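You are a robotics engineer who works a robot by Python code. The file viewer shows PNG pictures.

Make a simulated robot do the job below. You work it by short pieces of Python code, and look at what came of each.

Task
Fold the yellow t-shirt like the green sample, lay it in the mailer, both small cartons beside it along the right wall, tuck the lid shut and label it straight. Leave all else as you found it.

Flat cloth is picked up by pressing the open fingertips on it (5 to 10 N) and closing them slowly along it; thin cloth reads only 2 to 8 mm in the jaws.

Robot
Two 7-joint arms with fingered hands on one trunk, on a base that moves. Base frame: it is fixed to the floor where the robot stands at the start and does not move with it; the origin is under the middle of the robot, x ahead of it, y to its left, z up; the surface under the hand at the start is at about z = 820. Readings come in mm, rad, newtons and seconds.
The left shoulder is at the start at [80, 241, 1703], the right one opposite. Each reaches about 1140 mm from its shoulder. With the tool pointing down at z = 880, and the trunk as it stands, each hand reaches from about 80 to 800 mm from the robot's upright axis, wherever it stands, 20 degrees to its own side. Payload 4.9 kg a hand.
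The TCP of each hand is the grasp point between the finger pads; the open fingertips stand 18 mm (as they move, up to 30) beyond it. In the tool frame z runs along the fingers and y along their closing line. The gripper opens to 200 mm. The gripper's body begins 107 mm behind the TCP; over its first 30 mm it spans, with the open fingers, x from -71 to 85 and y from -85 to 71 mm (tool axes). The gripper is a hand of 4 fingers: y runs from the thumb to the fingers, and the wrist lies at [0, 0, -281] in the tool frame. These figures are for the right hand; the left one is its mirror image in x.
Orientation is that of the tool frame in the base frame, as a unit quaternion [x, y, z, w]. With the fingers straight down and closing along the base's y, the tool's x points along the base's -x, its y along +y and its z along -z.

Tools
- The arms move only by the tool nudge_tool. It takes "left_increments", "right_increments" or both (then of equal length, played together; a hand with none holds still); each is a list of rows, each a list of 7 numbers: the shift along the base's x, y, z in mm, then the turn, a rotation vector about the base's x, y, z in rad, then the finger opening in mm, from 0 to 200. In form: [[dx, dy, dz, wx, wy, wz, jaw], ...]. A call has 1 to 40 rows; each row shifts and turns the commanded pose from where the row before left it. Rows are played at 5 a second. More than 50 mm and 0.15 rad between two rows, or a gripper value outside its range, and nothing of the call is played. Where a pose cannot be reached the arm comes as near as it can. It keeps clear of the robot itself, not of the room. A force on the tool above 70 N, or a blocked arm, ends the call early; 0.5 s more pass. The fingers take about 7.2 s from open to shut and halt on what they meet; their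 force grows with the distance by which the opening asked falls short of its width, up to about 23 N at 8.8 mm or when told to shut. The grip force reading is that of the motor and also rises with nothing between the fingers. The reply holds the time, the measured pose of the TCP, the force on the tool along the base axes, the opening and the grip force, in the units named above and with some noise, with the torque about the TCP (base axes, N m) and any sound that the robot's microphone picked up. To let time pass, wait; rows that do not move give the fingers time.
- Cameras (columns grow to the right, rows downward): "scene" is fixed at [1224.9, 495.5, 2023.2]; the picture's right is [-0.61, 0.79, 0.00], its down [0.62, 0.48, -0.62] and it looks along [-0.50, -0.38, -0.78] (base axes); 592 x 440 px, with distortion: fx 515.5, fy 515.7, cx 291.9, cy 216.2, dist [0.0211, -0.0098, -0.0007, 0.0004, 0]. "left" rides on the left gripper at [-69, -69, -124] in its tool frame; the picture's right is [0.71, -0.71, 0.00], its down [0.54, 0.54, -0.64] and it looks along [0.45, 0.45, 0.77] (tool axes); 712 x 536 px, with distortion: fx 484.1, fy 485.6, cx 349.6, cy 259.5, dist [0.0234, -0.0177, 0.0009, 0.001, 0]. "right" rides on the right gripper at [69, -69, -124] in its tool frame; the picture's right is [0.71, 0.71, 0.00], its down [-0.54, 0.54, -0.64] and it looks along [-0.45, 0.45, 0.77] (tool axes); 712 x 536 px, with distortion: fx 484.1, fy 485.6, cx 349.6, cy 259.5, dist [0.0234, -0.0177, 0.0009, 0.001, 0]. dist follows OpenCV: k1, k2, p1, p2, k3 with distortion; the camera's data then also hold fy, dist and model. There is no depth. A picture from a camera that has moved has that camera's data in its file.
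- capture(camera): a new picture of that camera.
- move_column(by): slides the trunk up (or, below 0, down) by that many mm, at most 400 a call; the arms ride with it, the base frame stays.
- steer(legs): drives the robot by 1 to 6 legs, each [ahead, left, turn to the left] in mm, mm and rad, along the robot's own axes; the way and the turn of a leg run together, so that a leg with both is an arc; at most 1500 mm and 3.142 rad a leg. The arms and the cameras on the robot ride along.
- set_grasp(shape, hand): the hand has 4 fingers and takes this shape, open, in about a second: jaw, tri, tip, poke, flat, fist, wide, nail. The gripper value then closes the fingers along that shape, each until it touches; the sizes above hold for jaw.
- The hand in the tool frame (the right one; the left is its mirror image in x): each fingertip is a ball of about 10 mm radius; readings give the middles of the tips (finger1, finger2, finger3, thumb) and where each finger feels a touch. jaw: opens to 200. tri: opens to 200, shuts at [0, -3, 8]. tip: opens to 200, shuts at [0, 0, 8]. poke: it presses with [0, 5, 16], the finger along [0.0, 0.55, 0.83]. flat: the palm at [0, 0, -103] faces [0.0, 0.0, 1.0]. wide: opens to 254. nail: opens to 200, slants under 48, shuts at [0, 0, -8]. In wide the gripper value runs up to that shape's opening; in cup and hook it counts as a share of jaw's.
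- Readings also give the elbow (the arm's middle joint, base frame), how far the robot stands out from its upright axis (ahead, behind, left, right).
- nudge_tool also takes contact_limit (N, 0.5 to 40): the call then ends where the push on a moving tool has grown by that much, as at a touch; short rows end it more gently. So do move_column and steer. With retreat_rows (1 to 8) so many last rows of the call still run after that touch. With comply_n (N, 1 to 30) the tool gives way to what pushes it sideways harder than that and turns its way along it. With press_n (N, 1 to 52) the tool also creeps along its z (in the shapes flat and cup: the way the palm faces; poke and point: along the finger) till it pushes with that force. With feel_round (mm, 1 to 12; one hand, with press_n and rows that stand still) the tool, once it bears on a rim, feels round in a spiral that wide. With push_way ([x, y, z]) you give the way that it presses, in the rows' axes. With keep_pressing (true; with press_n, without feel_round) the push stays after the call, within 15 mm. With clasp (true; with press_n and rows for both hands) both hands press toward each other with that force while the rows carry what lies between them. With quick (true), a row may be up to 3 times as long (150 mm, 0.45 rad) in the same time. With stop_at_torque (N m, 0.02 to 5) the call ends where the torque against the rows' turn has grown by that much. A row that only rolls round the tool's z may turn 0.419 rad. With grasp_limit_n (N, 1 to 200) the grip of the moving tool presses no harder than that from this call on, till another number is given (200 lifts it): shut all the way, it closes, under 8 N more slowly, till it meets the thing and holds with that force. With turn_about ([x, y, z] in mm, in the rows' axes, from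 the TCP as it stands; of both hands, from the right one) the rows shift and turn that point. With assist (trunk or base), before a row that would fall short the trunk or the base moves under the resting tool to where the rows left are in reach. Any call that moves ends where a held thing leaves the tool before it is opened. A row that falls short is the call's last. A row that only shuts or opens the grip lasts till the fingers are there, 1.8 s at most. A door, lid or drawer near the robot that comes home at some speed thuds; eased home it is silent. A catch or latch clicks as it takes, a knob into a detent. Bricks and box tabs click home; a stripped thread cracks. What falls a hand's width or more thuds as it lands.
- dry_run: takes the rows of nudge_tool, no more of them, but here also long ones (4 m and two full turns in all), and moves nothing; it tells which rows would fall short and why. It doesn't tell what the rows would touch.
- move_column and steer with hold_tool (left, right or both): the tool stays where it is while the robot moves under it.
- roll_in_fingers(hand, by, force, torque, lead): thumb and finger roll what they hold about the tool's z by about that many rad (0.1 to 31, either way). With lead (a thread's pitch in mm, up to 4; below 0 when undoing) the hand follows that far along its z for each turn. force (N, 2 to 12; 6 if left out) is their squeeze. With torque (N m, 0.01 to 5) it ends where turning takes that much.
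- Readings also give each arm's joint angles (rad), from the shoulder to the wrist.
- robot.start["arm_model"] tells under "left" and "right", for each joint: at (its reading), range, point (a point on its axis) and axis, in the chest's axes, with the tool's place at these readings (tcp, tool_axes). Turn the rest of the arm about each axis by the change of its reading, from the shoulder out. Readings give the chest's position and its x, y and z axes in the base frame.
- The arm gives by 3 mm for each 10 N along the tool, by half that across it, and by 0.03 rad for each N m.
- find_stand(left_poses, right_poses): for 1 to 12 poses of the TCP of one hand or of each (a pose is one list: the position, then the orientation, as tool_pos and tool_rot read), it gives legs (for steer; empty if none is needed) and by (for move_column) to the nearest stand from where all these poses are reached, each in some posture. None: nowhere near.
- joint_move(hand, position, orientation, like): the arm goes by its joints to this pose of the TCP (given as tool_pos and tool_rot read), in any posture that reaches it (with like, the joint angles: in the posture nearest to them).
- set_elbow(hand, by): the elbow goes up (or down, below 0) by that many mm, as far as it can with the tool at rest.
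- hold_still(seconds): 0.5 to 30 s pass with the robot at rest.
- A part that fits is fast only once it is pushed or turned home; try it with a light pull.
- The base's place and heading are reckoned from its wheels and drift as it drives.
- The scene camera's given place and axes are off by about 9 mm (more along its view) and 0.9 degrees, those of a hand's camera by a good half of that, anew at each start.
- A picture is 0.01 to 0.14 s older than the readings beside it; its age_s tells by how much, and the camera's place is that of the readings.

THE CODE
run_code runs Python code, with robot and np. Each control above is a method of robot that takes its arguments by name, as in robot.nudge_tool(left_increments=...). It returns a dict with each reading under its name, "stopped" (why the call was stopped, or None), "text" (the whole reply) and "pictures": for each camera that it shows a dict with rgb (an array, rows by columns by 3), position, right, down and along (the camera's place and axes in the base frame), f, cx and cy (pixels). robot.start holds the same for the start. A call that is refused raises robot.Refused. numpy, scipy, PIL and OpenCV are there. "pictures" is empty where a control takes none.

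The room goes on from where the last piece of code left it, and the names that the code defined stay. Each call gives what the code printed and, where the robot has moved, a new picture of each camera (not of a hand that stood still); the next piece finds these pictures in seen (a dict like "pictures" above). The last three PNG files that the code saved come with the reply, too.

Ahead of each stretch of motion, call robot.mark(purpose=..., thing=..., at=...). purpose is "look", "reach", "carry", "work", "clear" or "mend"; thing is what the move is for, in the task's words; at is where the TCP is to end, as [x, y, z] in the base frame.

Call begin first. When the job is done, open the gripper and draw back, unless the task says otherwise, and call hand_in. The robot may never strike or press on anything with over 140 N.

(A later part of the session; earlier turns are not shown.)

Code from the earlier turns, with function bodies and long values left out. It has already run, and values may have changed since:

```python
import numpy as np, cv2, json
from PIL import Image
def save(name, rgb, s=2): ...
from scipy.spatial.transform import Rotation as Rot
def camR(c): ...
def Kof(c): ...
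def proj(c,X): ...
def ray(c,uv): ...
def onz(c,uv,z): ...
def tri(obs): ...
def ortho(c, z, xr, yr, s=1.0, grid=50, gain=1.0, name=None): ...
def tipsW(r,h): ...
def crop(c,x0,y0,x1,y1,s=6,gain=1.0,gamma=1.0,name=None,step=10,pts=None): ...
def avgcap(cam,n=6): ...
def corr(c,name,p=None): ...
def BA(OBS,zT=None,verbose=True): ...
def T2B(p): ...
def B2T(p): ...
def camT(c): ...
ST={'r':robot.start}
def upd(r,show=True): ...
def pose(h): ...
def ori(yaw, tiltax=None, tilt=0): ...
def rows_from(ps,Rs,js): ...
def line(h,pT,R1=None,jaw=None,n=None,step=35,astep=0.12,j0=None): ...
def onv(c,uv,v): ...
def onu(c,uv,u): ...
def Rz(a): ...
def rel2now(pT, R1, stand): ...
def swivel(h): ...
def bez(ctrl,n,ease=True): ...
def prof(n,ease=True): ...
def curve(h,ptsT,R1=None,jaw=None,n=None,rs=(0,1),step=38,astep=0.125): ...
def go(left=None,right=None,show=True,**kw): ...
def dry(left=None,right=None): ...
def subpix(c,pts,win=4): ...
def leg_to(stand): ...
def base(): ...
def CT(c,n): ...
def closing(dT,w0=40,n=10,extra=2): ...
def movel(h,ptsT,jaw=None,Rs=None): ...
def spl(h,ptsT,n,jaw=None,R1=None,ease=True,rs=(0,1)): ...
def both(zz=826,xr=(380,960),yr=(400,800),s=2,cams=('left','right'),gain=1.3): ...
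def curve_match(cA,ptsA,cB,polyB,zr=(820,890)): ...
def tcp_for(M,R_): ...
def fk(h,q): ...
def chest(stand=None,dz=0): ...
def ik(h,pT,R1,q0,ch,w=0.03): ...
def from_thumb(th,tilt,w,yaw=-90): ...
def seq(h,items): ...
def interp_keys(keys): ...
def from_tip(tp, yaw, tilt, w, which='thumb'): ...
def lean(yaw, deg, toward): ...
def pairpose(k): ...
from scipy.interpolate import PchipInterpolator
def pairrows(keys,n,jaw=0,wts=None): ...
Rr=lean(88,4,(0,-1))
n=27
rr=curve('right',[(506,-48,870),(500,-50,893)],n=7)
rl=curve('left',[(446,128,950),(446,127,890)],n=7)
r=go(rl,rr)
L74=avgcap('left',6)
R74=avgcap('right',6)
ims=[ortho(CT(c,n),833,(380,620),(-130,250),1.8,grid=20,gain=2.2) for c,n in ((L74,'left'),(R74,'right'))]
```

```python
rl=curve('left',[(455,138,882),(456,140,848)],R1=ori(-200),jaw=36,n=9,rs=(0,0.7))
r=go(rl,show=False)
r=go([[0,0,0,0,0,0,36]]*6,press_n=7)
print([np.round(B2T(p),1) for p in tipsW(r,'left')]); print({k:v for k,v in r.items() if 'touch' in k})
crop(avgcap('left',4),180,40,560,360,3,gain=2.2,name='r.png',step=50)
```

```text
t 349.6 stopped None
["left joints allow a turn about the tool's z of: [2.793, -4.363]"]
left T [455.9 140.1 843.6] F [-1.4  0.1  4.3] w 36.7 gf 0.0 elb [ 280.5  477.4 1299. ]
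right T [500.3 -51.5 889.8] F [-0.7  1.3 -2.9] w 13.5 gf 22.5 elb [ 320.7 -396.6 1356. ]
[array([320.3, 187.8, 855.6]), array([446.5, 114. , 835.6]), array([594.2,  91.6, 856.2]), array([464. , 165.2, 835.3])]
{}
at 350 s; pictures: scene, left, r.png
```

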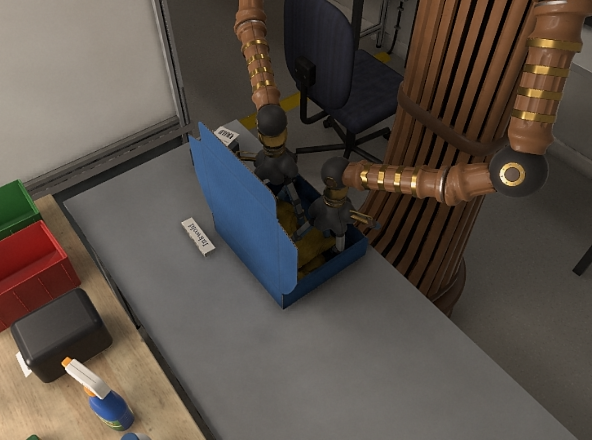

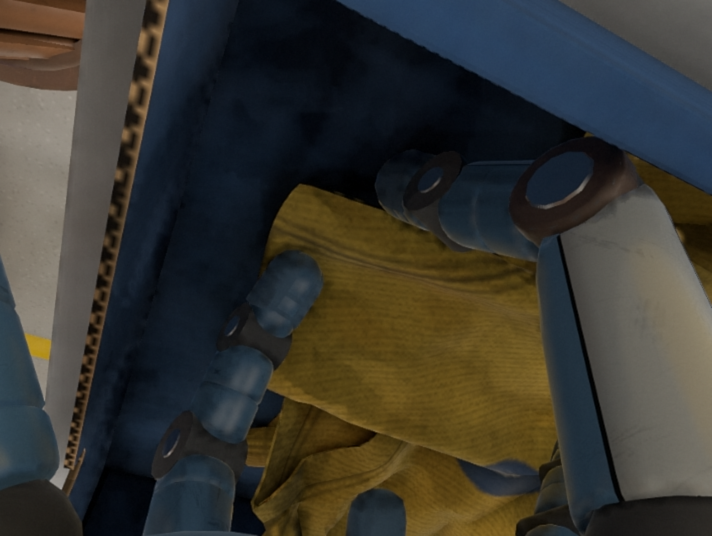

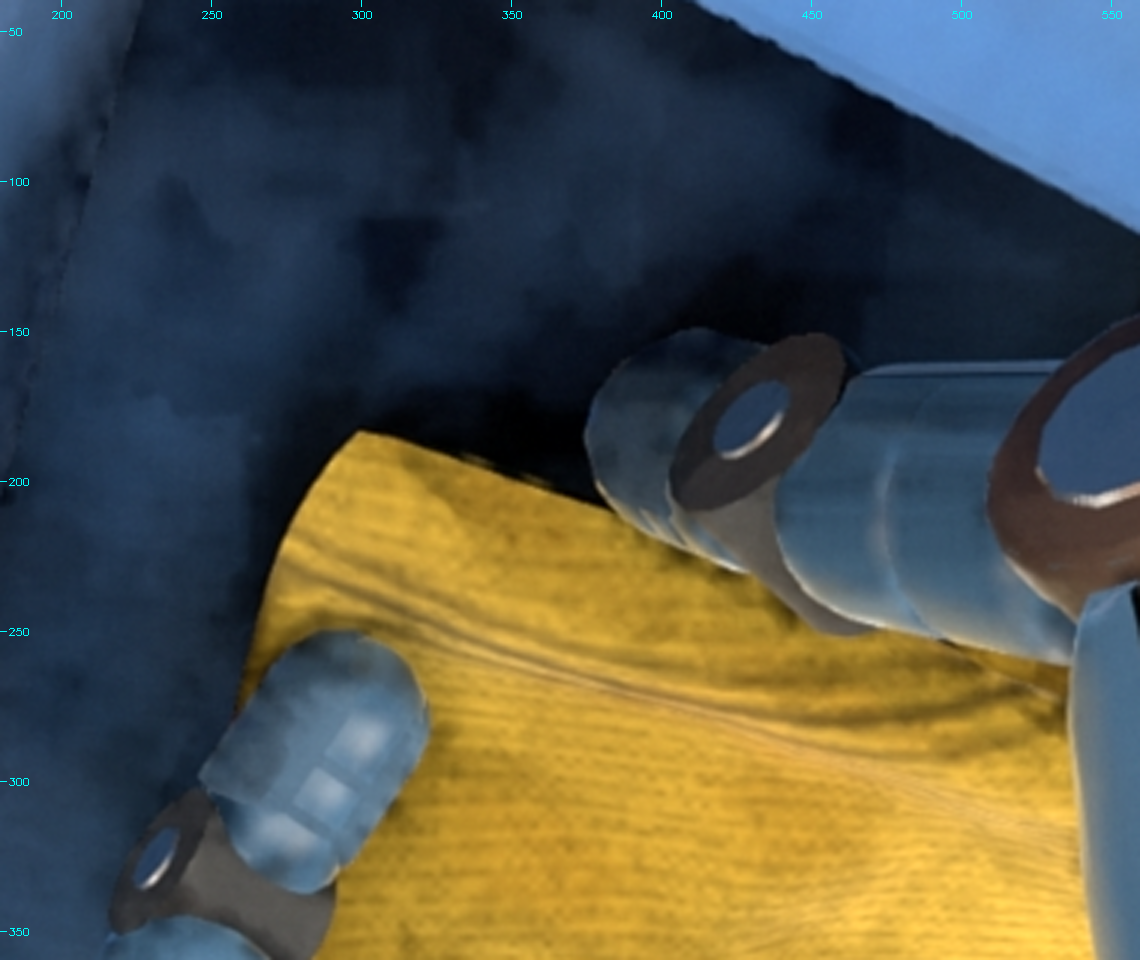

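```python
r=go([[0,0,0,0,0,0,36]]*3+closing((-4,-12,0),36,9,2),press_n=7)
print([np.round(B2T(p),1) for p in tipsW(r,'left')]); print(r['left_fingertips'])
crop(avgcap('left',4),180,40,560,360,3,gain=2.2,name='r.png',step=50)
```

```text
t 353.2 stopped None
["left joints allow a turn about the tool's z of: [2.967, -4.189]"]
left T [452.9 128.6 838.9] F [-1.   2.5  5.1] w 17.7 gf 23.2 elb [ 280.   466.9 1293.9]
right T [500.4 -51.5 889.9] F [-0.9  1.3 -2.2] w 13.5 gf 23.1 elb [ 320.7 -396.6 1356. ]
[array([340.2, 167.1, 833.2]), array([449.8, 121.7, 837.2]), array([566.7,  89.9, 835.7]), array([457.2, 139.9, 833.3])]
[[-119.1, 1.0, 4.9], [-0.6, 7.5, 1.7], [120.2, -1.2, 4.0], [0.3, -12.1, 5.6]]
at 353 s; pictures: scene, left, r.png
```

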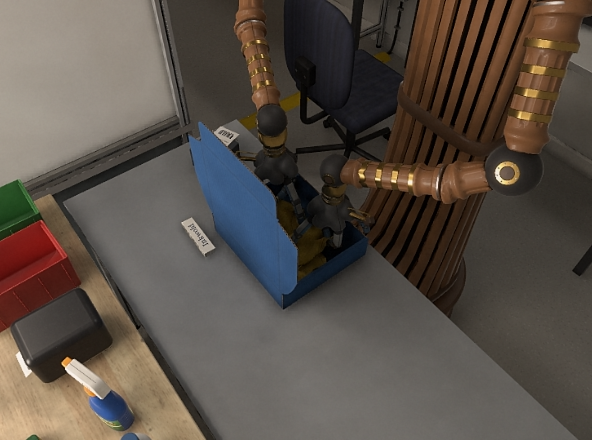

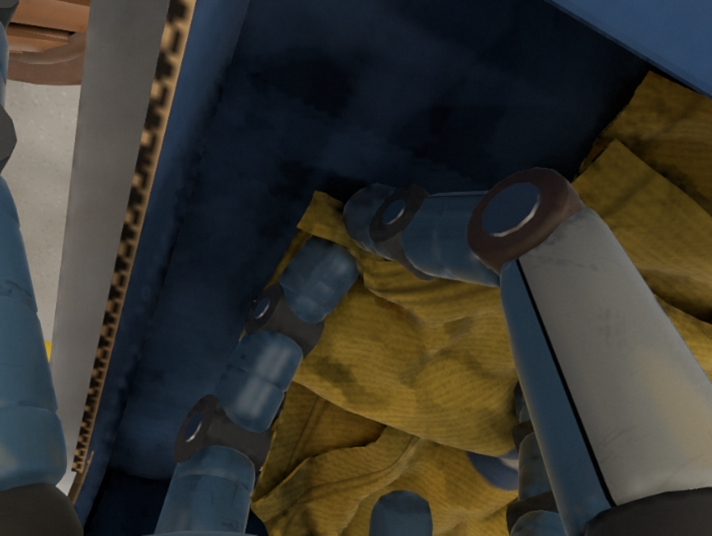

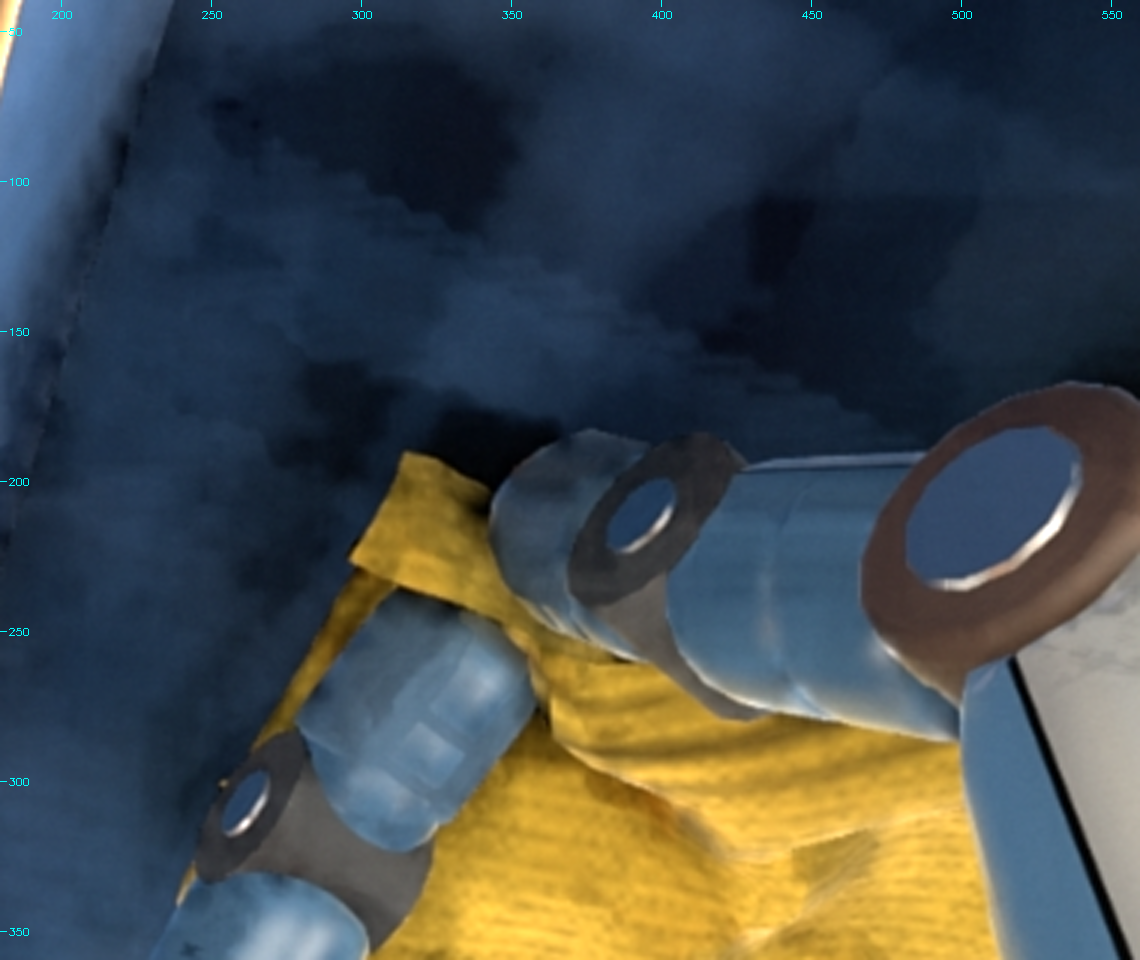

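```python
rl=spl('left',[(460,135,900),(490,160,1000),(510,172,1120)],14,R1=ori(-190))
rr=spl('right',[(500,-52,920),(505,-56,1003),(510,-58,1120)],14,R1=ori(90))
dry(rl,rr)
robot.mark(purpose='mend',thing='yellow t-shirt (lift out to refold)',at=T2B((510,-58,1120)).tolist())
r=go(rl,rr)
S75=avgcap('scene',8)
crop(S75,230,110,400,290,5,gain=1.5,name='c1.png')
```

```text
every row is in reach
left fingertips at the last pose, as now bent (base frame): [[426.0, 94.0, 1114.0], [532.0, 38.0, 1116.0], [645.0, -4.0, 1113.0], [540.0, 56.0, 1113.0]]
right fingertips at the last pose, as now bent (base frame): [[452.0, -298.0, 1116.0], [475.0, -177.0, 1118.0], [509.0, -66.0, 1114.0], [493.0, -181.0, 1114.0]]
t 356.4 stopped None
["left joints allow a turn about the tool's z of: [2.967, -3.84]", "right joints allow a turn about the tool's z of: [5.411, -1.571]"]
left T [ 508.5  172.6 1117.7] F [-1.9  0.3  0.3] w 17.7 gf 22.7 elb [ 321.  543. 1360.]
right T [ 509.9  -57.7 1120.2] F [-0.2 -0.  -2.3] w 13.5 gf 23.3 elb [ 369.  -446.4 1446. ]
at 357 s; pictures: scene, right, left, c1.png
```

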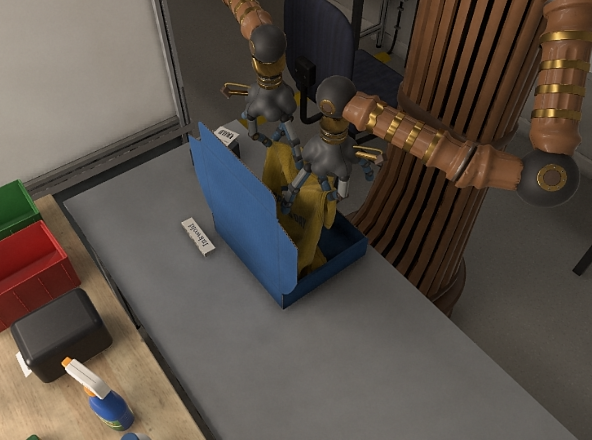

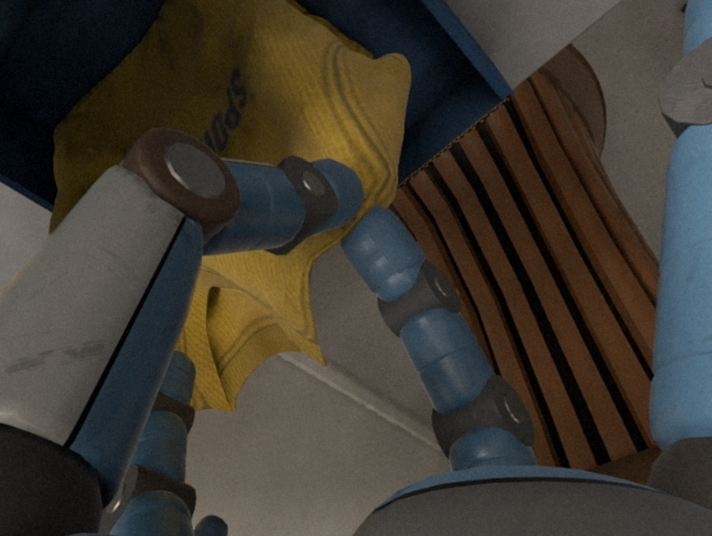

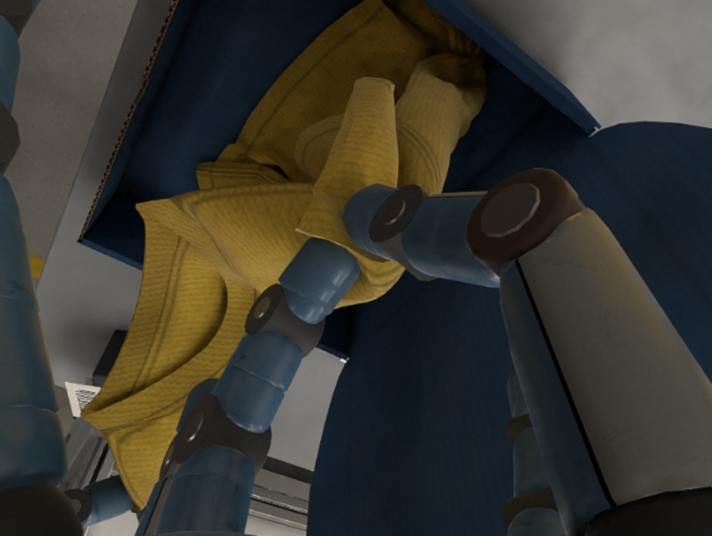

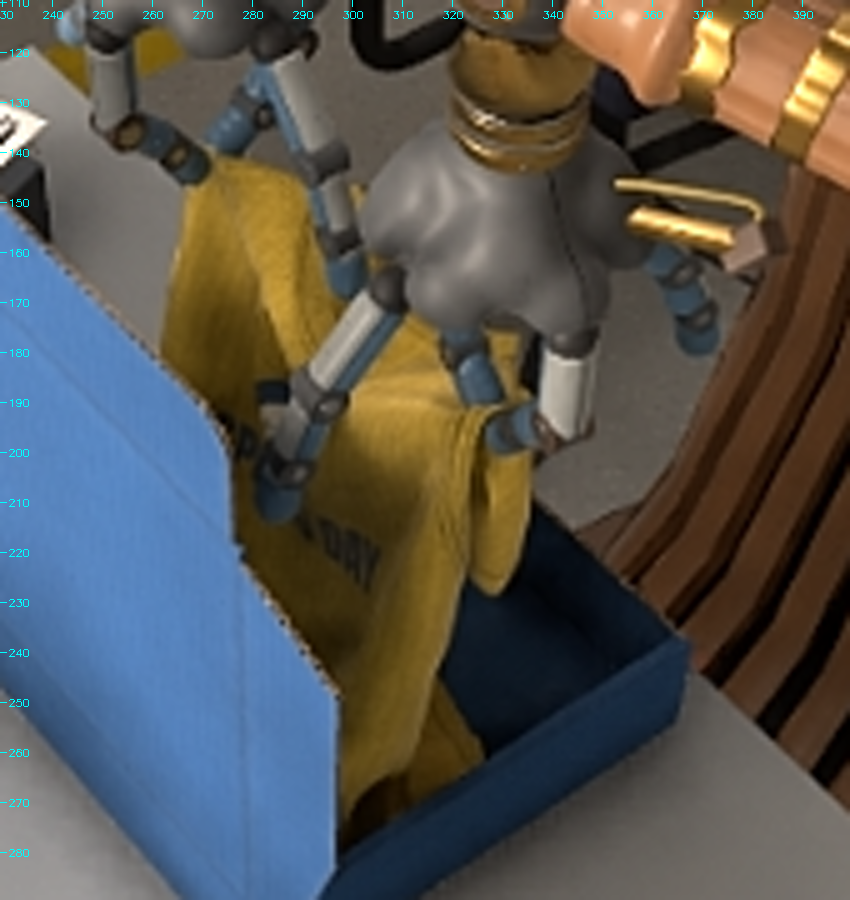

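```python
rl=spl('left',[(520,185,1230),(520,195,1320),(520,205,1390)],14,R1=ori(-185))
rr=spl('right',[(520,-60,1230),(520,-55,1320),(520,-45,1390)],14,R1=ori(90))
t=dry(rl,rr)
if t.startswith('every row'):
    r=go(rl,rr)
    S76=avgcap('scene',8)
    crop(S76,240,40,440,290,4,gain=1.4,name='c1.png')
```

```text
every row is in reach
left fingertips at the last pose, as now bent (base frame): [[445.0, 111.0, 1383.0], [552.0, 67.0, 1388.0], [664.0, 36.0, 1384.0], [558.0, 85.0, 1385.0]]
right fingertips at the last pose, as now bent (base frame): [[464.0, -288.0, 1386.0], [488.0, -167.0, 1388.0], [522.0, -56.0, 1383.0], [505.0, -171.0, 1384.0]]
t 360.5 stopped None
["left joints allow a turn about the tool's z of: [2.793, -3.142]", "right joints allow a turn about the tool's z of: [4.538, -1.222]"]
left T [ 519.6  204.6 1390.3] F [-2.2 -0.2  0.6] w 17.7 gf 22.9 elb [ 430.7  607.3 1622. ]
right T [ 520.3  -45.2 1389.9] F [-2.1  0.8 -3.2] w 13.5 gf 22.9 elb [ 444.2 -450.5 1622. ]
at 361 s; pictures: scene, right, left, c1.png
```

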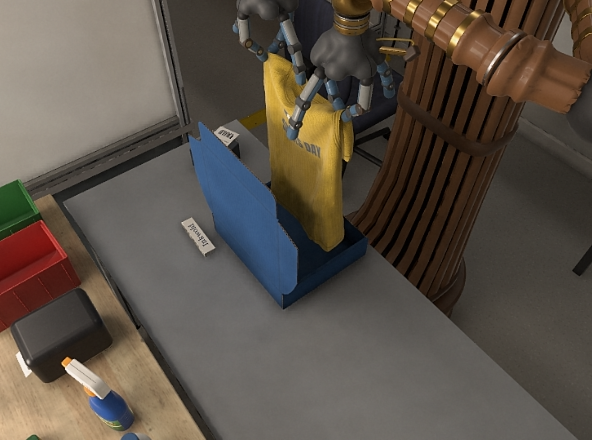

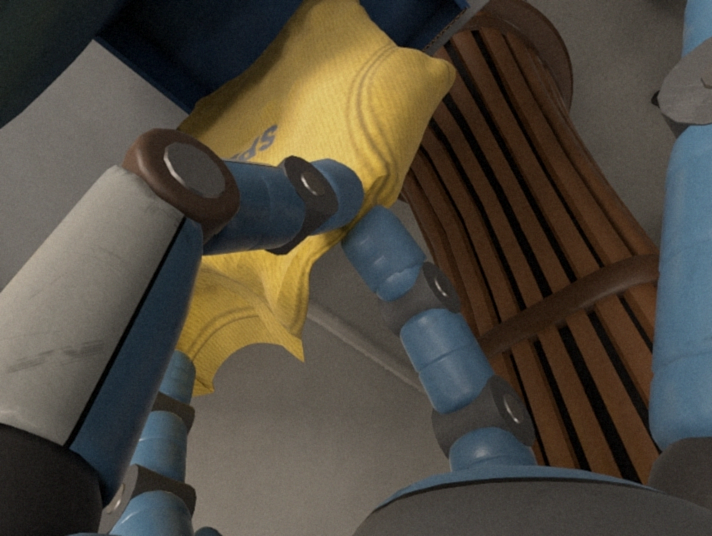

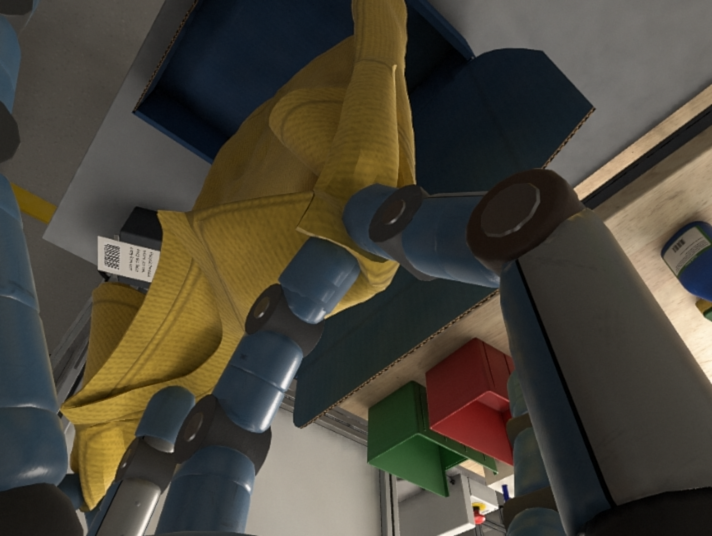

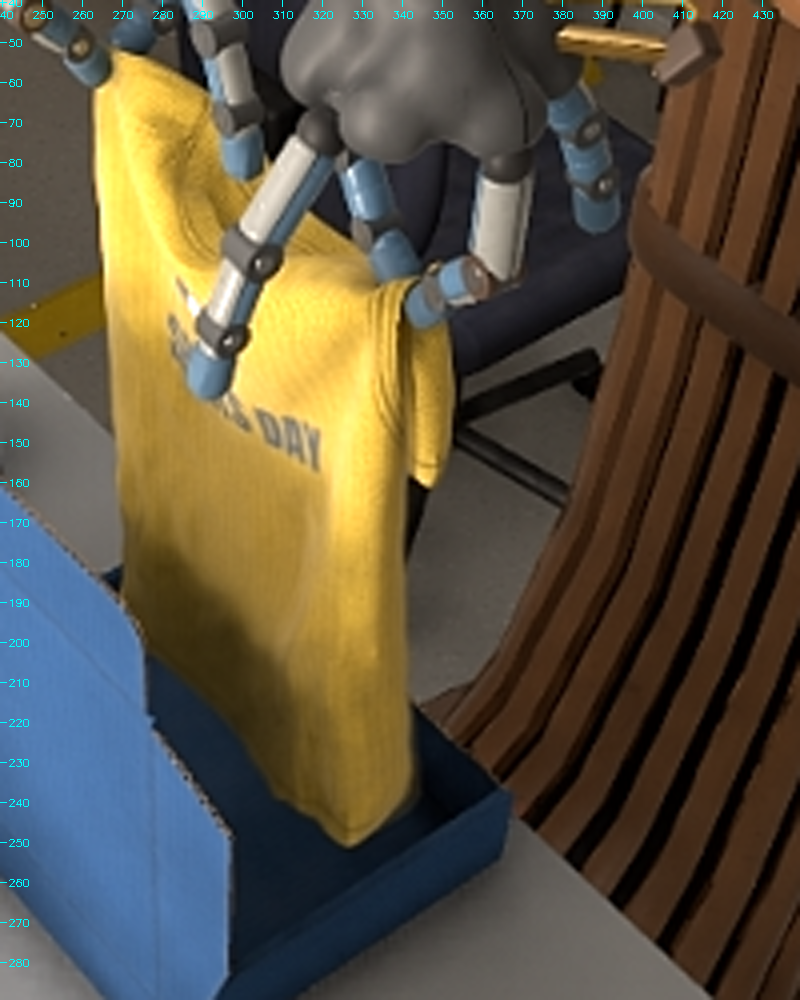

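```python
cS=CT(S76,'scene')
print([np.round(onv(cS,[(326,251)],v)[0]) for v in (180,200,220)])
r=ST['r']; qL=np.array(r['left_joint angles']); qR=np.array(r['right_joint angles'])
def PIT(deg): return Rot.from_rotvec(T2B((0,-1,0))*np.radians(deg))   # >0: wrist toward the robot
path=[((524,354,1390),0,-10),((430,470,1360),-20,-4),((335,530,1310),-35,0),((325,530,1180),-25,0),((330,530,1060),-10,0),((450,530,990),-10,0),((600,530,930),0,0),((750,530,890),10,0),((850,530,875),25,0)]
for stand in [(30,430,-0.17),(10,480,-0.17)]:
  for dz in (0,):
    ch=chest(stand,dz); ql=qL.copy(); qr=qR.copy(); print(stand,dz)
    for c,pit,ph in path:
        d=np.array([-np.sin(np.radians(ph)),np.cos(np.radians(ph)),0])
        ql,el,El,_=ik('left',np.array(c)+125*d,PIT(pit)*ori(-185+ph),ql,ch); qr,er,Er,_=ik('right',np.array(c)-125*d,PIT(pit)*ori(90+ph),qr,ch)
        print(c,el,np.round(ql,1),np.round(El),'|',er,np.round(qr,1),np.round(Er))
```

```text
[array([507., 180., 874.]), array([526., 200., 914.]), array([545., 220., 952.])]
(30, 430, -0.17) 0
(524, 354, 1390) 0.0 [ 0.8  1.4 -1.5  2.3  1.5 -1.7 -0.2] [ 529.  888. 1620.] | 0.0 [ 0.8  1.4 -1.5  2.3  1.5 -1.7 -1.6] [ 362. -156. 1620.]
(430, 470, 1360) 0.0 [ 1.1  1.4 -1.6  2.4  1.8 -1.7 -0.3] [ 429.  994. 1582.] | 0.0 [ 0.5  1.4 -1.6  2.2  1.7 -1.7 -1.6] [ 436.  -59. 1578.]
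(335, 530, 1310) 0.0 [ 1.4  1.3 -1.9  2.4  1.8 -1.7 -0.3] [ 343. 1040. 1551.] | 0.0 [ 0.4  1.2 -1.7  2.1  1.8 -1.7 -1.5] [ 442.   -5. 1509.]
(325, 530, 1180) 0.0 [ 1.4  1.2 -2.2  2.4  1.3 -1.6 -0.4] [ 308. 1040. 1507.] | 0.0 [ 0.4  1.1 -1.9  2.1  1.5 -1.5 -1.6] [ 420.   -8. 1467.]
(330, 530, 1060) 0.0 [ 1.5  1.2 -2.5  2.4  0.8 -1.4 -0.3] [ 268. 1034. 1464.] | 0.0 [ 0.4  1.  -2.1  2.1  1.  -1.4 -1.5] [4.00e+02 1.00e+00 1.43e+03]
(450, 530, 990) 0.0 [ 1.3  1.1 -2.3  2.   0.9 -1.3 -0.5] [ 325.  992. 1435.] | 0.0 [ 0.3  1.  -2.   1.7  1.1 -1.3 -1.8] [ 410.   31. 1424.]
(600, 530, 930) 0.0 [ 1.2  1.  -2.2  1.6  0.9 -1.1 -0.7] [ 378.  941. 1413.] | 0.0 [ 0.2  1.  -2.   1.3  1.1 -1.1 -2. ] [ 428.   91. 1421.]
(750, 530, 890) 0.0 [ 0.9  1.  -2.   1.2  0.9 -0.9 -0.8] [ 435.  870. 1401.] | 0.1 [-0.1  1.  -1.8  0.6  1.2 -0.8 -2.3] [ 431.  207. 1411.]
(850, 530, 875) 0.0 [ 0.8  0.9 -1.9  1.   0.7 -0.6 -0.7] [ 449.  822. 1384.] | 21.5 [-0.4  0.9 -1.8  0.2  1.2 -0.5 -2.4] [ 402.  292. 1395.]
(10, 480, -0.17) 0
(524, 354, 1390) 0.0 [ 0.7  1.5 -1.5  2.2  1.5 -1.7 -0.2] [ 536.  889. 1623.] | 0.0 [ 0.9  1.4 -1.5  2.2  1.5 -1.7 -1.8] [ 308. -132. 1621.]
(430, 470, 1360) 0.0 [ 1.   1.4 -1.6  2.3  1.8 -1.7 -0.2] [ 455.  999. 1578.] | 0.0 [ 0.6  1.4 -1.6  2.1  1.8 -1.7 -1.7] [ 390.  -48. 1585.]
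(335, 530, 1310) 0.0 [ 1.2  1.3 -1.8  2.4  1.8 -1.7 -0.2] [ 379. 1053. 1538.] | 0.0 [ 0.5  1.2 -1.7  2.1  1.8 -1.7 -1.6] [4.020e+02 1.000e+00 1.519e+03]
(325, 530, 1180) 0.0 [ 1.3  1.2 -2.1  2.4  1.4 -1.6 -0.3] [ 348. 1054. 1494.] | 0.0 [ 0.5  1.1 -1.9  2.1  1.5 -1.6 -1.7] [ 378.   -2. 1476.]
(330, 530, 1060) 0.0 [ 1.3  1.1 -2.4  2.3  0.8 -1.4 -0.2] [ 315. 1048. 1452.] | 0.0 [ 0.6  1.1 -2.1  2.1  1.  -1.4 -1.6] [ 355.    3. 1436.]
(450, 530, 990) 0.0 [ 1.2  1.1 -2.3  2.   1.  -1.3 -0.4] [ 357. 1008. 1433.] | 0.0 [ 0.4  1.  -2.1  1.7  1.1 -1.3 -1.9] [ 374.   43. 1426.]
(600, 530, 930) 0.0 [ 1.   1.  -2.1  1.6  0.9 -1.1 -0.6] [ 401.  955. 1417.] | 0.0 [ 0.3  1.  -2.   1.3  1.1 -1.1 -2.1] [ 399.  109. 1421.]
(750, 530, 890) 0.0 [ 0.8  1.  -2.   1.2  0.9 -0.9 -0.7] [ 447.  878. 1407.] | 0.2 [-0.1  1.  -1.8  0.6  1.2 -0.8 -2.4] [ 412.  235. 1410.]
(850, 530, 875) 0.0 [ 0.6  0.9 -1.9  0.9  0.7 -0.6 -0.6] [ 458.  825. 1391.] | 25.1 [-0.3  0.9 -1.7  0.2  1.3 -0.5 -2.5] [ 390.  316. 1396.]
at 361 s; pictures: none, as the robot has not moved
```

```python
stand=(30,400,np.radians(-12))
ql=qL.copy(); qr=qR.copy()
path=[((522,306,1390),0,-12,0),((430,410,1370),-20,-6,0),((325,455,1320),-35,0,0),((325,455,1120),-35,0,-200),((400,462,1040),-30,0,-200),((500,475,970),-20,0,-200),((620,495,920),-5,0,-200),((750,512,890),10,0,-200),((845,520,875),20,0,-200)]
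for c,pit,ph,dz in path:
    ch=chest(stand,dz); d=np.array([-np.sin(np.radians(ph)),np.cos(np.radians(ph)),0])
    ql,el,El,_=ik('left',np.array(c)+125*d,PIT(pit)*ori(-185+ph),ql,ch); qr,er,Er,_=ik('right',np.array(c)-125*d,PIT(pit)*ori(90+ph),qr,ch)
    print(c,el,np.round(ql,1),np.round(El),'|',er,np.round(qr,1),np.round(Er))
```

```text
(522, 306, 1390) 0.0 [ 0.8  1.4 -1.5  2.3  1.5 -1.7 -0.2] [ 546.  840. 1620.] | 0.0 [ 0.8  1.4 -1.5  2.3  1.5 -1.7 -1.6] [ 340. -197. 1620.]
(430, 410, 1370) 0.0 [ 1.1  1.4 -1.6  2.4  1.8 -1.7 -0.2] [ 461.  938. 1583.] | 0.0 [ 0.5  1.4 -1.5  2.2  1.8 -1.7 -1.6] [ 412. -114. 1587.]
(325, 455, 1320) 0.0 [ 1.3  1.3 -1.8  2.5  1.8 -1.7 -0.2] [ 387.  983. 1543.] | 0.0 [ 0.4  1.2 -1.7  2.2  1.8 -1.7 -1.6] [ 414.  -77. 1518.]
(325, 455, 1120) 0.0 [ 1.3  1.3 -1.8  2.5  1.8 -1.7 -0.2] [ 387.  983. 1343.] | 0.0 [ 0.4  1.2 -1.7  2.2  1.8 -1.7 -1.6] [ 414.  -77. 1318.]
(400, 462, 1040) 0.0 [ 1.3  1.3 -1.9  2.3  1.6 -1.7 -0.4] [ 393.  972. 1326.] | 0.0 [ 0.4  1.2 -1.7  1.9  1.7 -1.7 -1.8] [ 419.  -59. 1305.]
(500, 475, 970) 0.0 [ 1.2  1.3 -2.   2.1  1.4 -1.6 -0.5] [ 407.  960. 1318.] | 0.0 [ 0.3  1.2 -1.8  1.7  1.5 -1.6 -1.9] [ 435.  -26. 1303.]
(620, 495, 920) 0.0 [ 1.2  1.2 -2.   1.9  1.2 -1.4 -0.6] [ 418.  949. 1313.] | 0.0 [ 0.2  1.2 -1.8  1.5  1.3 -1.4 -2. ] [ 454.   18. 1306.]
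(750, 512, 890) 0.0 [ 1.1  1.2 -1.9  1.7  1.  -1.2 -0.7] [ 437.  927. 1301.] | 0.0 [ 0.1  1.2 -1.8  1.2  1.1 -1.2 -2.1] [ 468.   74. 1306.]
(845, 520, 875) 0.0 [ 1.1  1.2 -1.9  1.5  0.9 -1.  -0.7] [ 457.  899. 1289.] | 0.0 [-0.1  1.2 -1.8  0.9  1.1 -1.  -2.1] [ 472.  132. 1301.]
at 361 s; pictures: none, as the robot has not moved
```

```python
robot.mark(purpose='mend',thing='yellow t-shirt (carry to the table to refold)',at=T2B((522,180,1410)).tolist())
up=[[0,0,10,0,0,0,0]]*2
r=go(up,up,show=False)
leg=leg_to((30,400,np.radians(-12))); print(leg)
r=upd(robot.steer(legs=[leg]),True); print(base())
S77=avgcap('scene',6)
crop(S77,300,60,540,380,3,gain=1.3,name='c1.png')
```

```text
[-25.125622037006327, 330.36679892191495, -0.20104027626653137]
t 365.4 stopped None
left T [ 548.6  430.4 1410. ] F [-1.6  0.1 -0.1] w 17.4 gf 22.7 elb [ 541.9  840.8 1633. ]
right T [ 498.4  185.9 1409.6] F [-1.7  2.2 -3.2] w 13.5 gf 23.1 elb [ 344.4 -197.  1633. ]
(array([ 24.6, 400.7]), -12.05)
at 366 s; pictures: scene, right, left, c1.png
```

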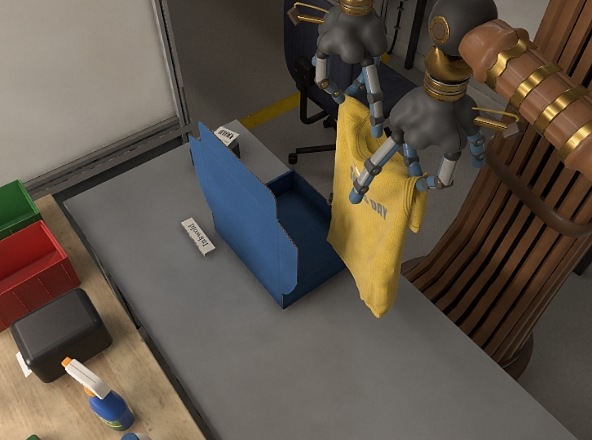

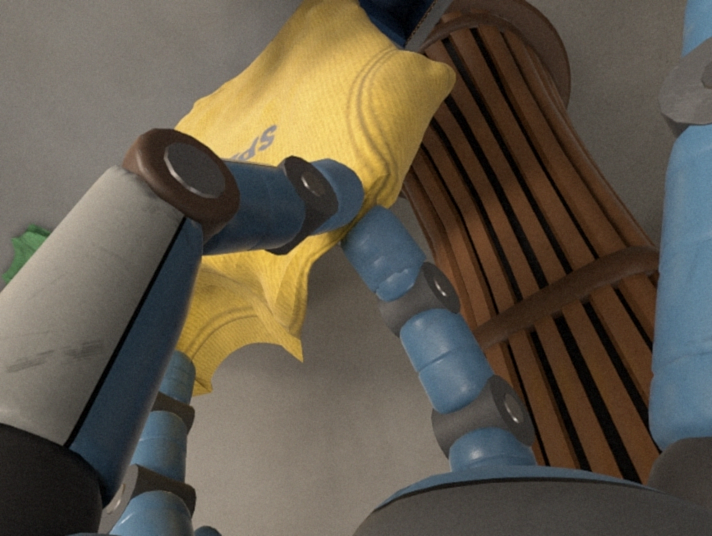

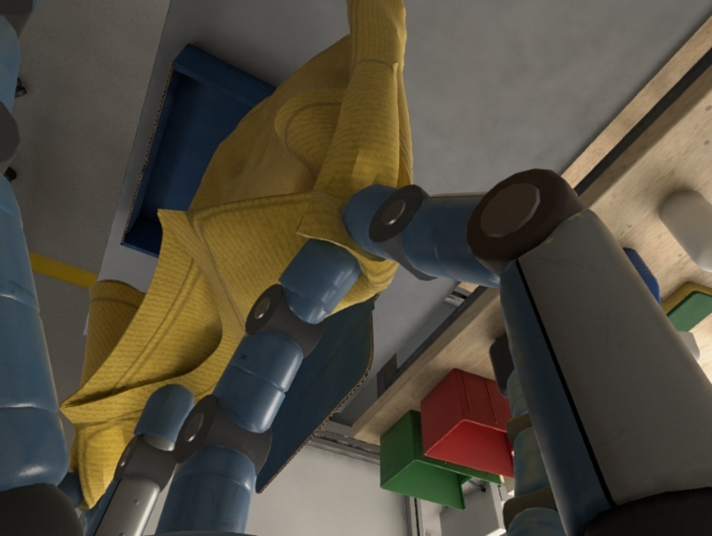

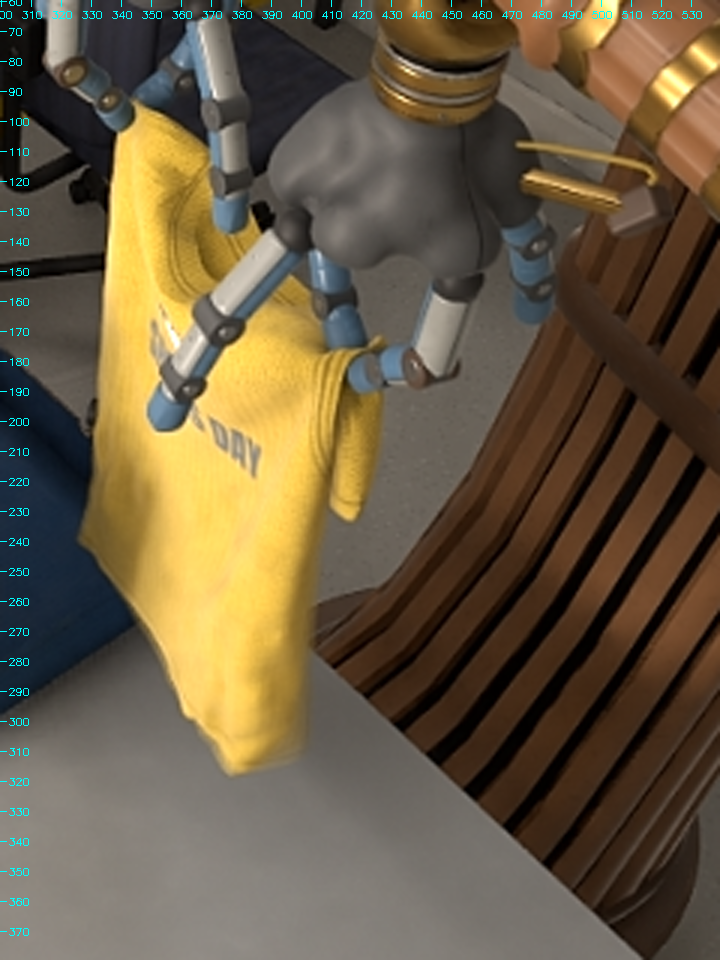

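```python
def sp_pose(k):
    cu,cv,cz,ph,s,pit=k; d=np.array([-np.sin(np.radians(ph)),np.cos(np.radians(ph)),0]); c=np.array([cu,cv,cz])
    return (c+s/2*d,PIT(pit)*ori(YLs+ph)),(c-s/2*d,PIT(pit)*ori(YRs+ph))
YLs,YRs=-185,90
def sprows(keys,n,jaw=0,fn=None):
    fn=fn or sp_pose
    K=np.array(keys,float); dd=np.r_[0,np.cumsum(np.linalg.norm(np.diff(K[:,:3],axis=0),axis=1)+2.0*np.abs(np.diff(K[:,5]))+1e-3)]
    ks=PchipInterpolator(dd,K)(prof(n)*dd[-1])[1:]
    P=[fn(k) for k in ks]
    return seq('left',[(p[0][0],p[0][1],jaw) for p in P]),seq('right',[(p[1][0],p[1][1],jaw) for p in P])
keys=[(523.5,308,1410,-11.6,250,0),(430,405,1380,-6,250,-20),(318,450,1322,0,250,-36)]
rl,rr=sprows(keys,14); t=dry(rl,rr)
if t.startswith('every row'):
    r=go(rl,rr)
    S77=avgcap('scene',6)
    crop(S77,340,60,580,380,3,gain=1.3,name='c1.png')
```

```text
every row is in reach
left fingertips at the last pose, as now bent (base frame): [[354.0, 514.0, 1384.0], [442.0, 474.0, 1321.0], [530.0, 449.0, 1250.0], [446.0, 493.0, 1318.0]]
right fingertips at the last pose, as now bent (base frame): [[353.0, 119.0, 1318.0], [380.0, 240.0, 1324.0], [410.0, 352.0, 1317.0], [391.0, 237.0, 1310.0]]
t 371.4 stopped None
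["left joints allow a turn about the tool's z of: [2.793, -3.491]", "right joints allow a turn about the tool's z of: [5.236, -1.396]"]
left T [ 317.3  573.4 1322.4] F [-1.   0.9 -0.9] w 17.2 gf 22.6 elb [ 389.2  979.2 1551. ]
right T [ 317.   323.3 1322.3] F [ 0.8  0.8 -2.8] w 13.5 gf 22.7 elb [ 414.5  -89.  1539. ]
at 372 s; pictures: scene, right, left, c1.png
```

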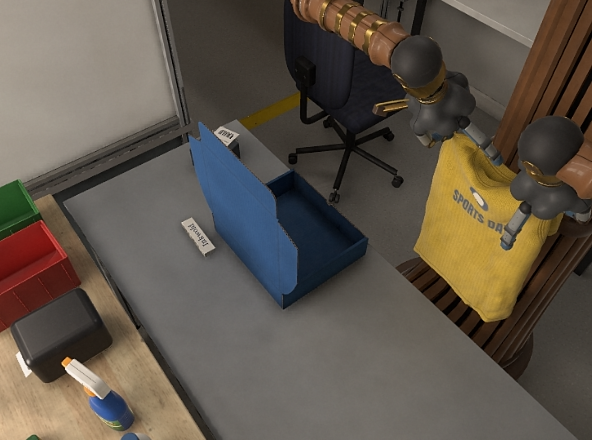

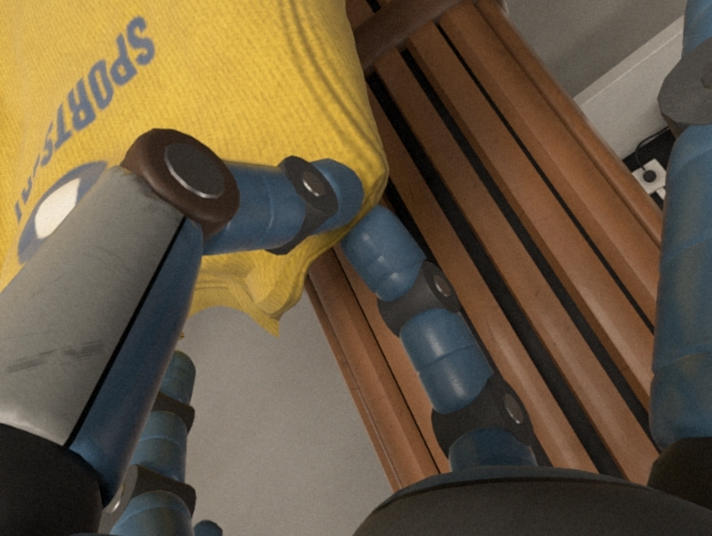

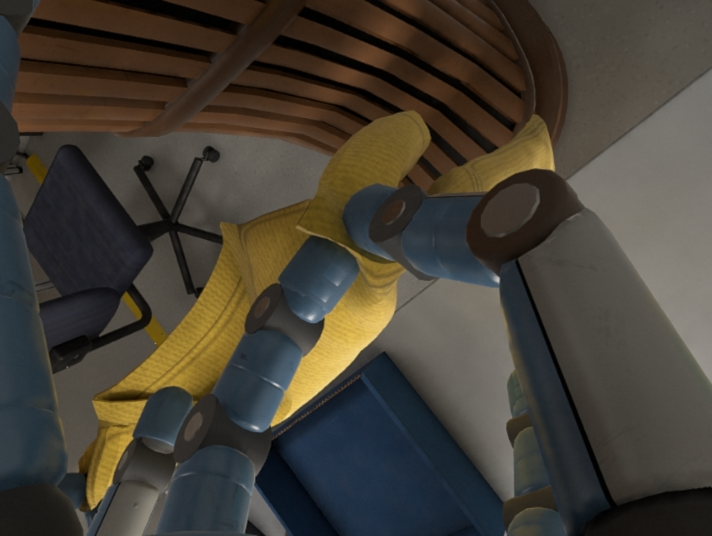

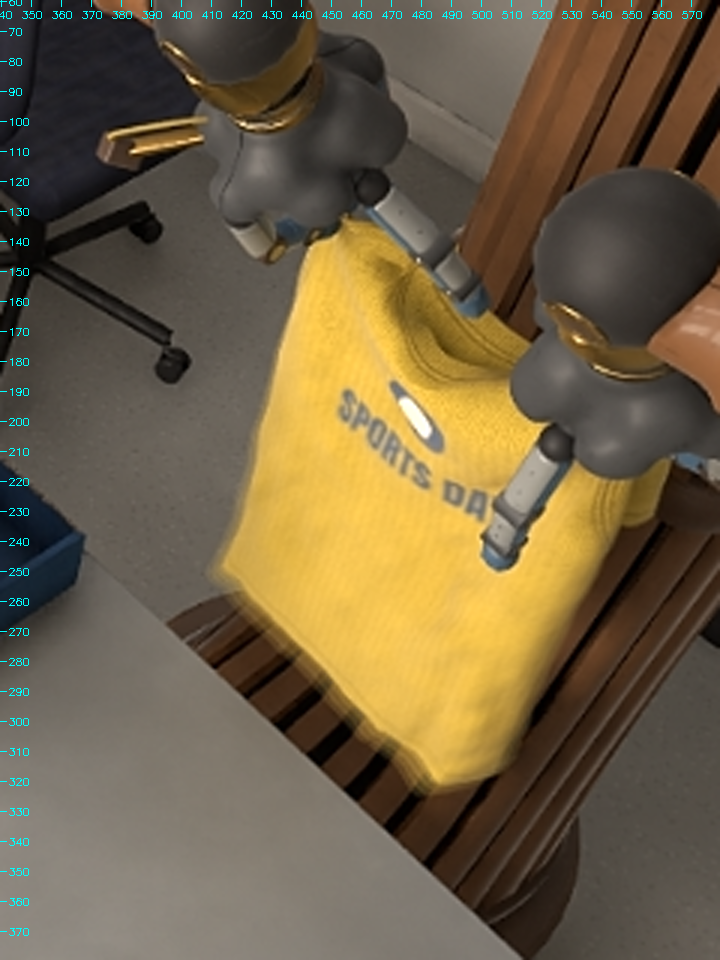

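```python
robot.mark(purpose='mend',thing='yellow t-shirt (lay flat, back up)',at=T2B((835,420,875)).tolist())
r=upd(robot.move_column(by=-170),False)
def sp_pose2(k):
    cu,cv,cz,ph,s,pit=k; d=np.array([-np.sin(np.radians(ph)),np.cos(np.radians(ph)),0]); c=np.array([cu,cv,cz])
    return (c+s/2*d,PIT(min(pit,0)*0.9 if pit>-30 else pit*(0.9+0.1*(-30-pit)/6))*ori(YLs+ph)),(c-s/2*d,PIT(pit)*ori(YRs+ph))
c=(B2T(pose('left')[0])+B2T(pose('right')[0]))/2; print(c)
keys=[(*c,0,250,-36),(350,460,1085,0,250,-34),(430,485,1010,0,250,-27),(540,515,955,0,250,-14),(640,535,920,0,250,2)]
rl,rr=sprows(keys,20,fn=sp_pose2); t=dry(rl,rr)
ch=chest(); ql=np.array(r['left_joint angles']); qr=np.array(r['right_joint angles'])
for k in keys+[(750,545,895,0,250,20),(835,545,875,0,250,30)]:
    (pl,Rl),(pr,Rr)=sp_pose2(k); ql,el,El,_=ik('left',pl,Rl,ql,ch); qr,er,Er,Wr=ik('right',pr,Rr,qr,ch); print(k[:3],el,np.round(El),er,np.round(Er),np.round(Wr))
```

```text
[ 316.45  448.7  1152.5 ]
every row is in reach
left fingertips at the last pose, as now bent (base frame): [[672.0, 524.0, 913.0], [778.0, 480.0, 917.0], [891.0, 449.0, 913.0], [785.0, 498.0, 914.0]]
right fingertips at the last pose, as now bent (base frame): [[691.0, 125.0, 916.0], [714.0, 246.0, 917.0], [748.0, 357.0, 913.0], [732.0, 241.0, 914.0]]
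(np.float64(316.45000000000005), np.float64(448.70000000000005), np.float64(1152.5)) 0.0 [ 394.  979. 1381.] 0.0 [ 416.  -86. 1371.] [ 482.  324. 1380.]
(350, 460, 1085) 0.0 [ 383.  980. 1363.] 0.0 [ 417.  -69. 1348.] [ 507.  335. 1318.]
(430, 485, 1010) 0.0 [ 380.  979. 1356.] 0.0 [ 433.  -29. 1336.] [ 557.  360. 1260.]
(540, 515, 955) 0.0 [ 387.  973. 1353.] 0.0 [ 454.   21. 1338.] [ 608.  390. 1227.]
(640, 535, 920) 0.0 [ 395.  963. 1343.] 0.0 [ 464.   56. 1340.] [ 630.  410. 1201.]
(750, 545, 895) 0.0 [ 451.  911. 1332.] 0.0 [ 466.   92. 1331.] [ 654.  420. 1159.]
(835, 545, 875) 0.0 [ 499.  846. 1322.] 0.0 [ 463.  138. 1316.] [ 694.  420. 1118.]
at 375 s; pictures: scene, right, left
```

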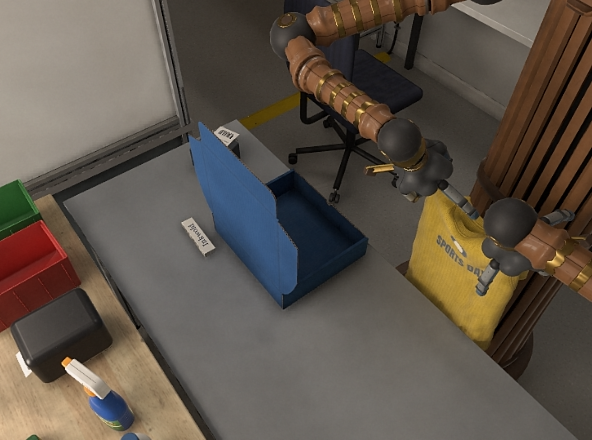

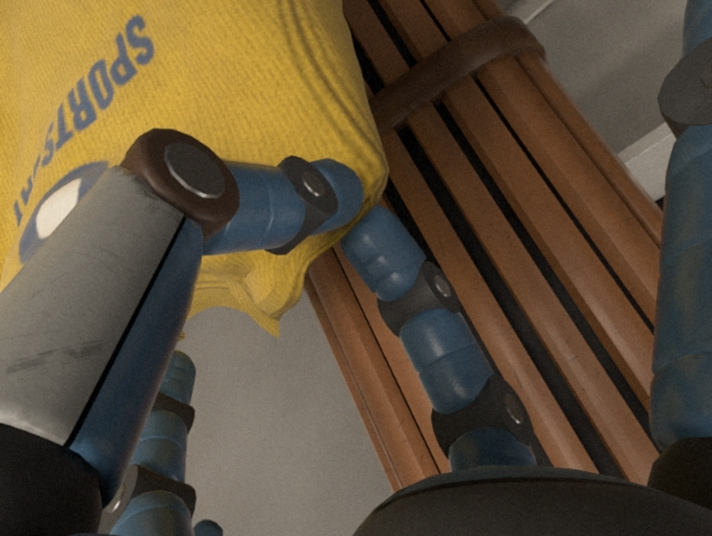

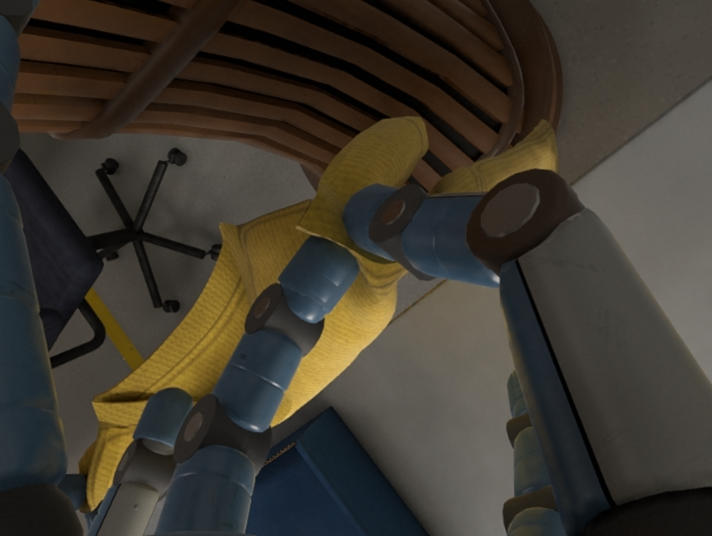

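```python
keys=[(*c,0,250,-36),(350,460,1085,0,250,-34),(430,487,1010,0,250,-27),(540,520,955,0,250,-14),(640,545,920,0,250,2)]
rl,rr=sprows(keys,20,fn=sp_pose2); KS=keys[-1]
r=go(rl,rr)
S78=avgcap('scene',6)
crop(S78,310,230,560,440,4,gain=1.2,name='c1.png')
```

```text
t 379.8 stopped None
["left joints allow a turn about the tool's z of: [2.443, -4.538]", "right joints allow a turn about the tool's z of: [5.411, -1.047]"]
left T [640.8 668.9 919.7] F [-1.1  1.6 -0.6] w 16.9 gf 22.7 elb [ 379.9  966.6 1335. ]
right T [640.  419.1 918.8] F [-0.6 -2.4 -4.1] w 13.5 gf 23.0 elb [ 462.2   59.8 1333. ]
at 381 s; pictures: scene, right, left, c1.png
```

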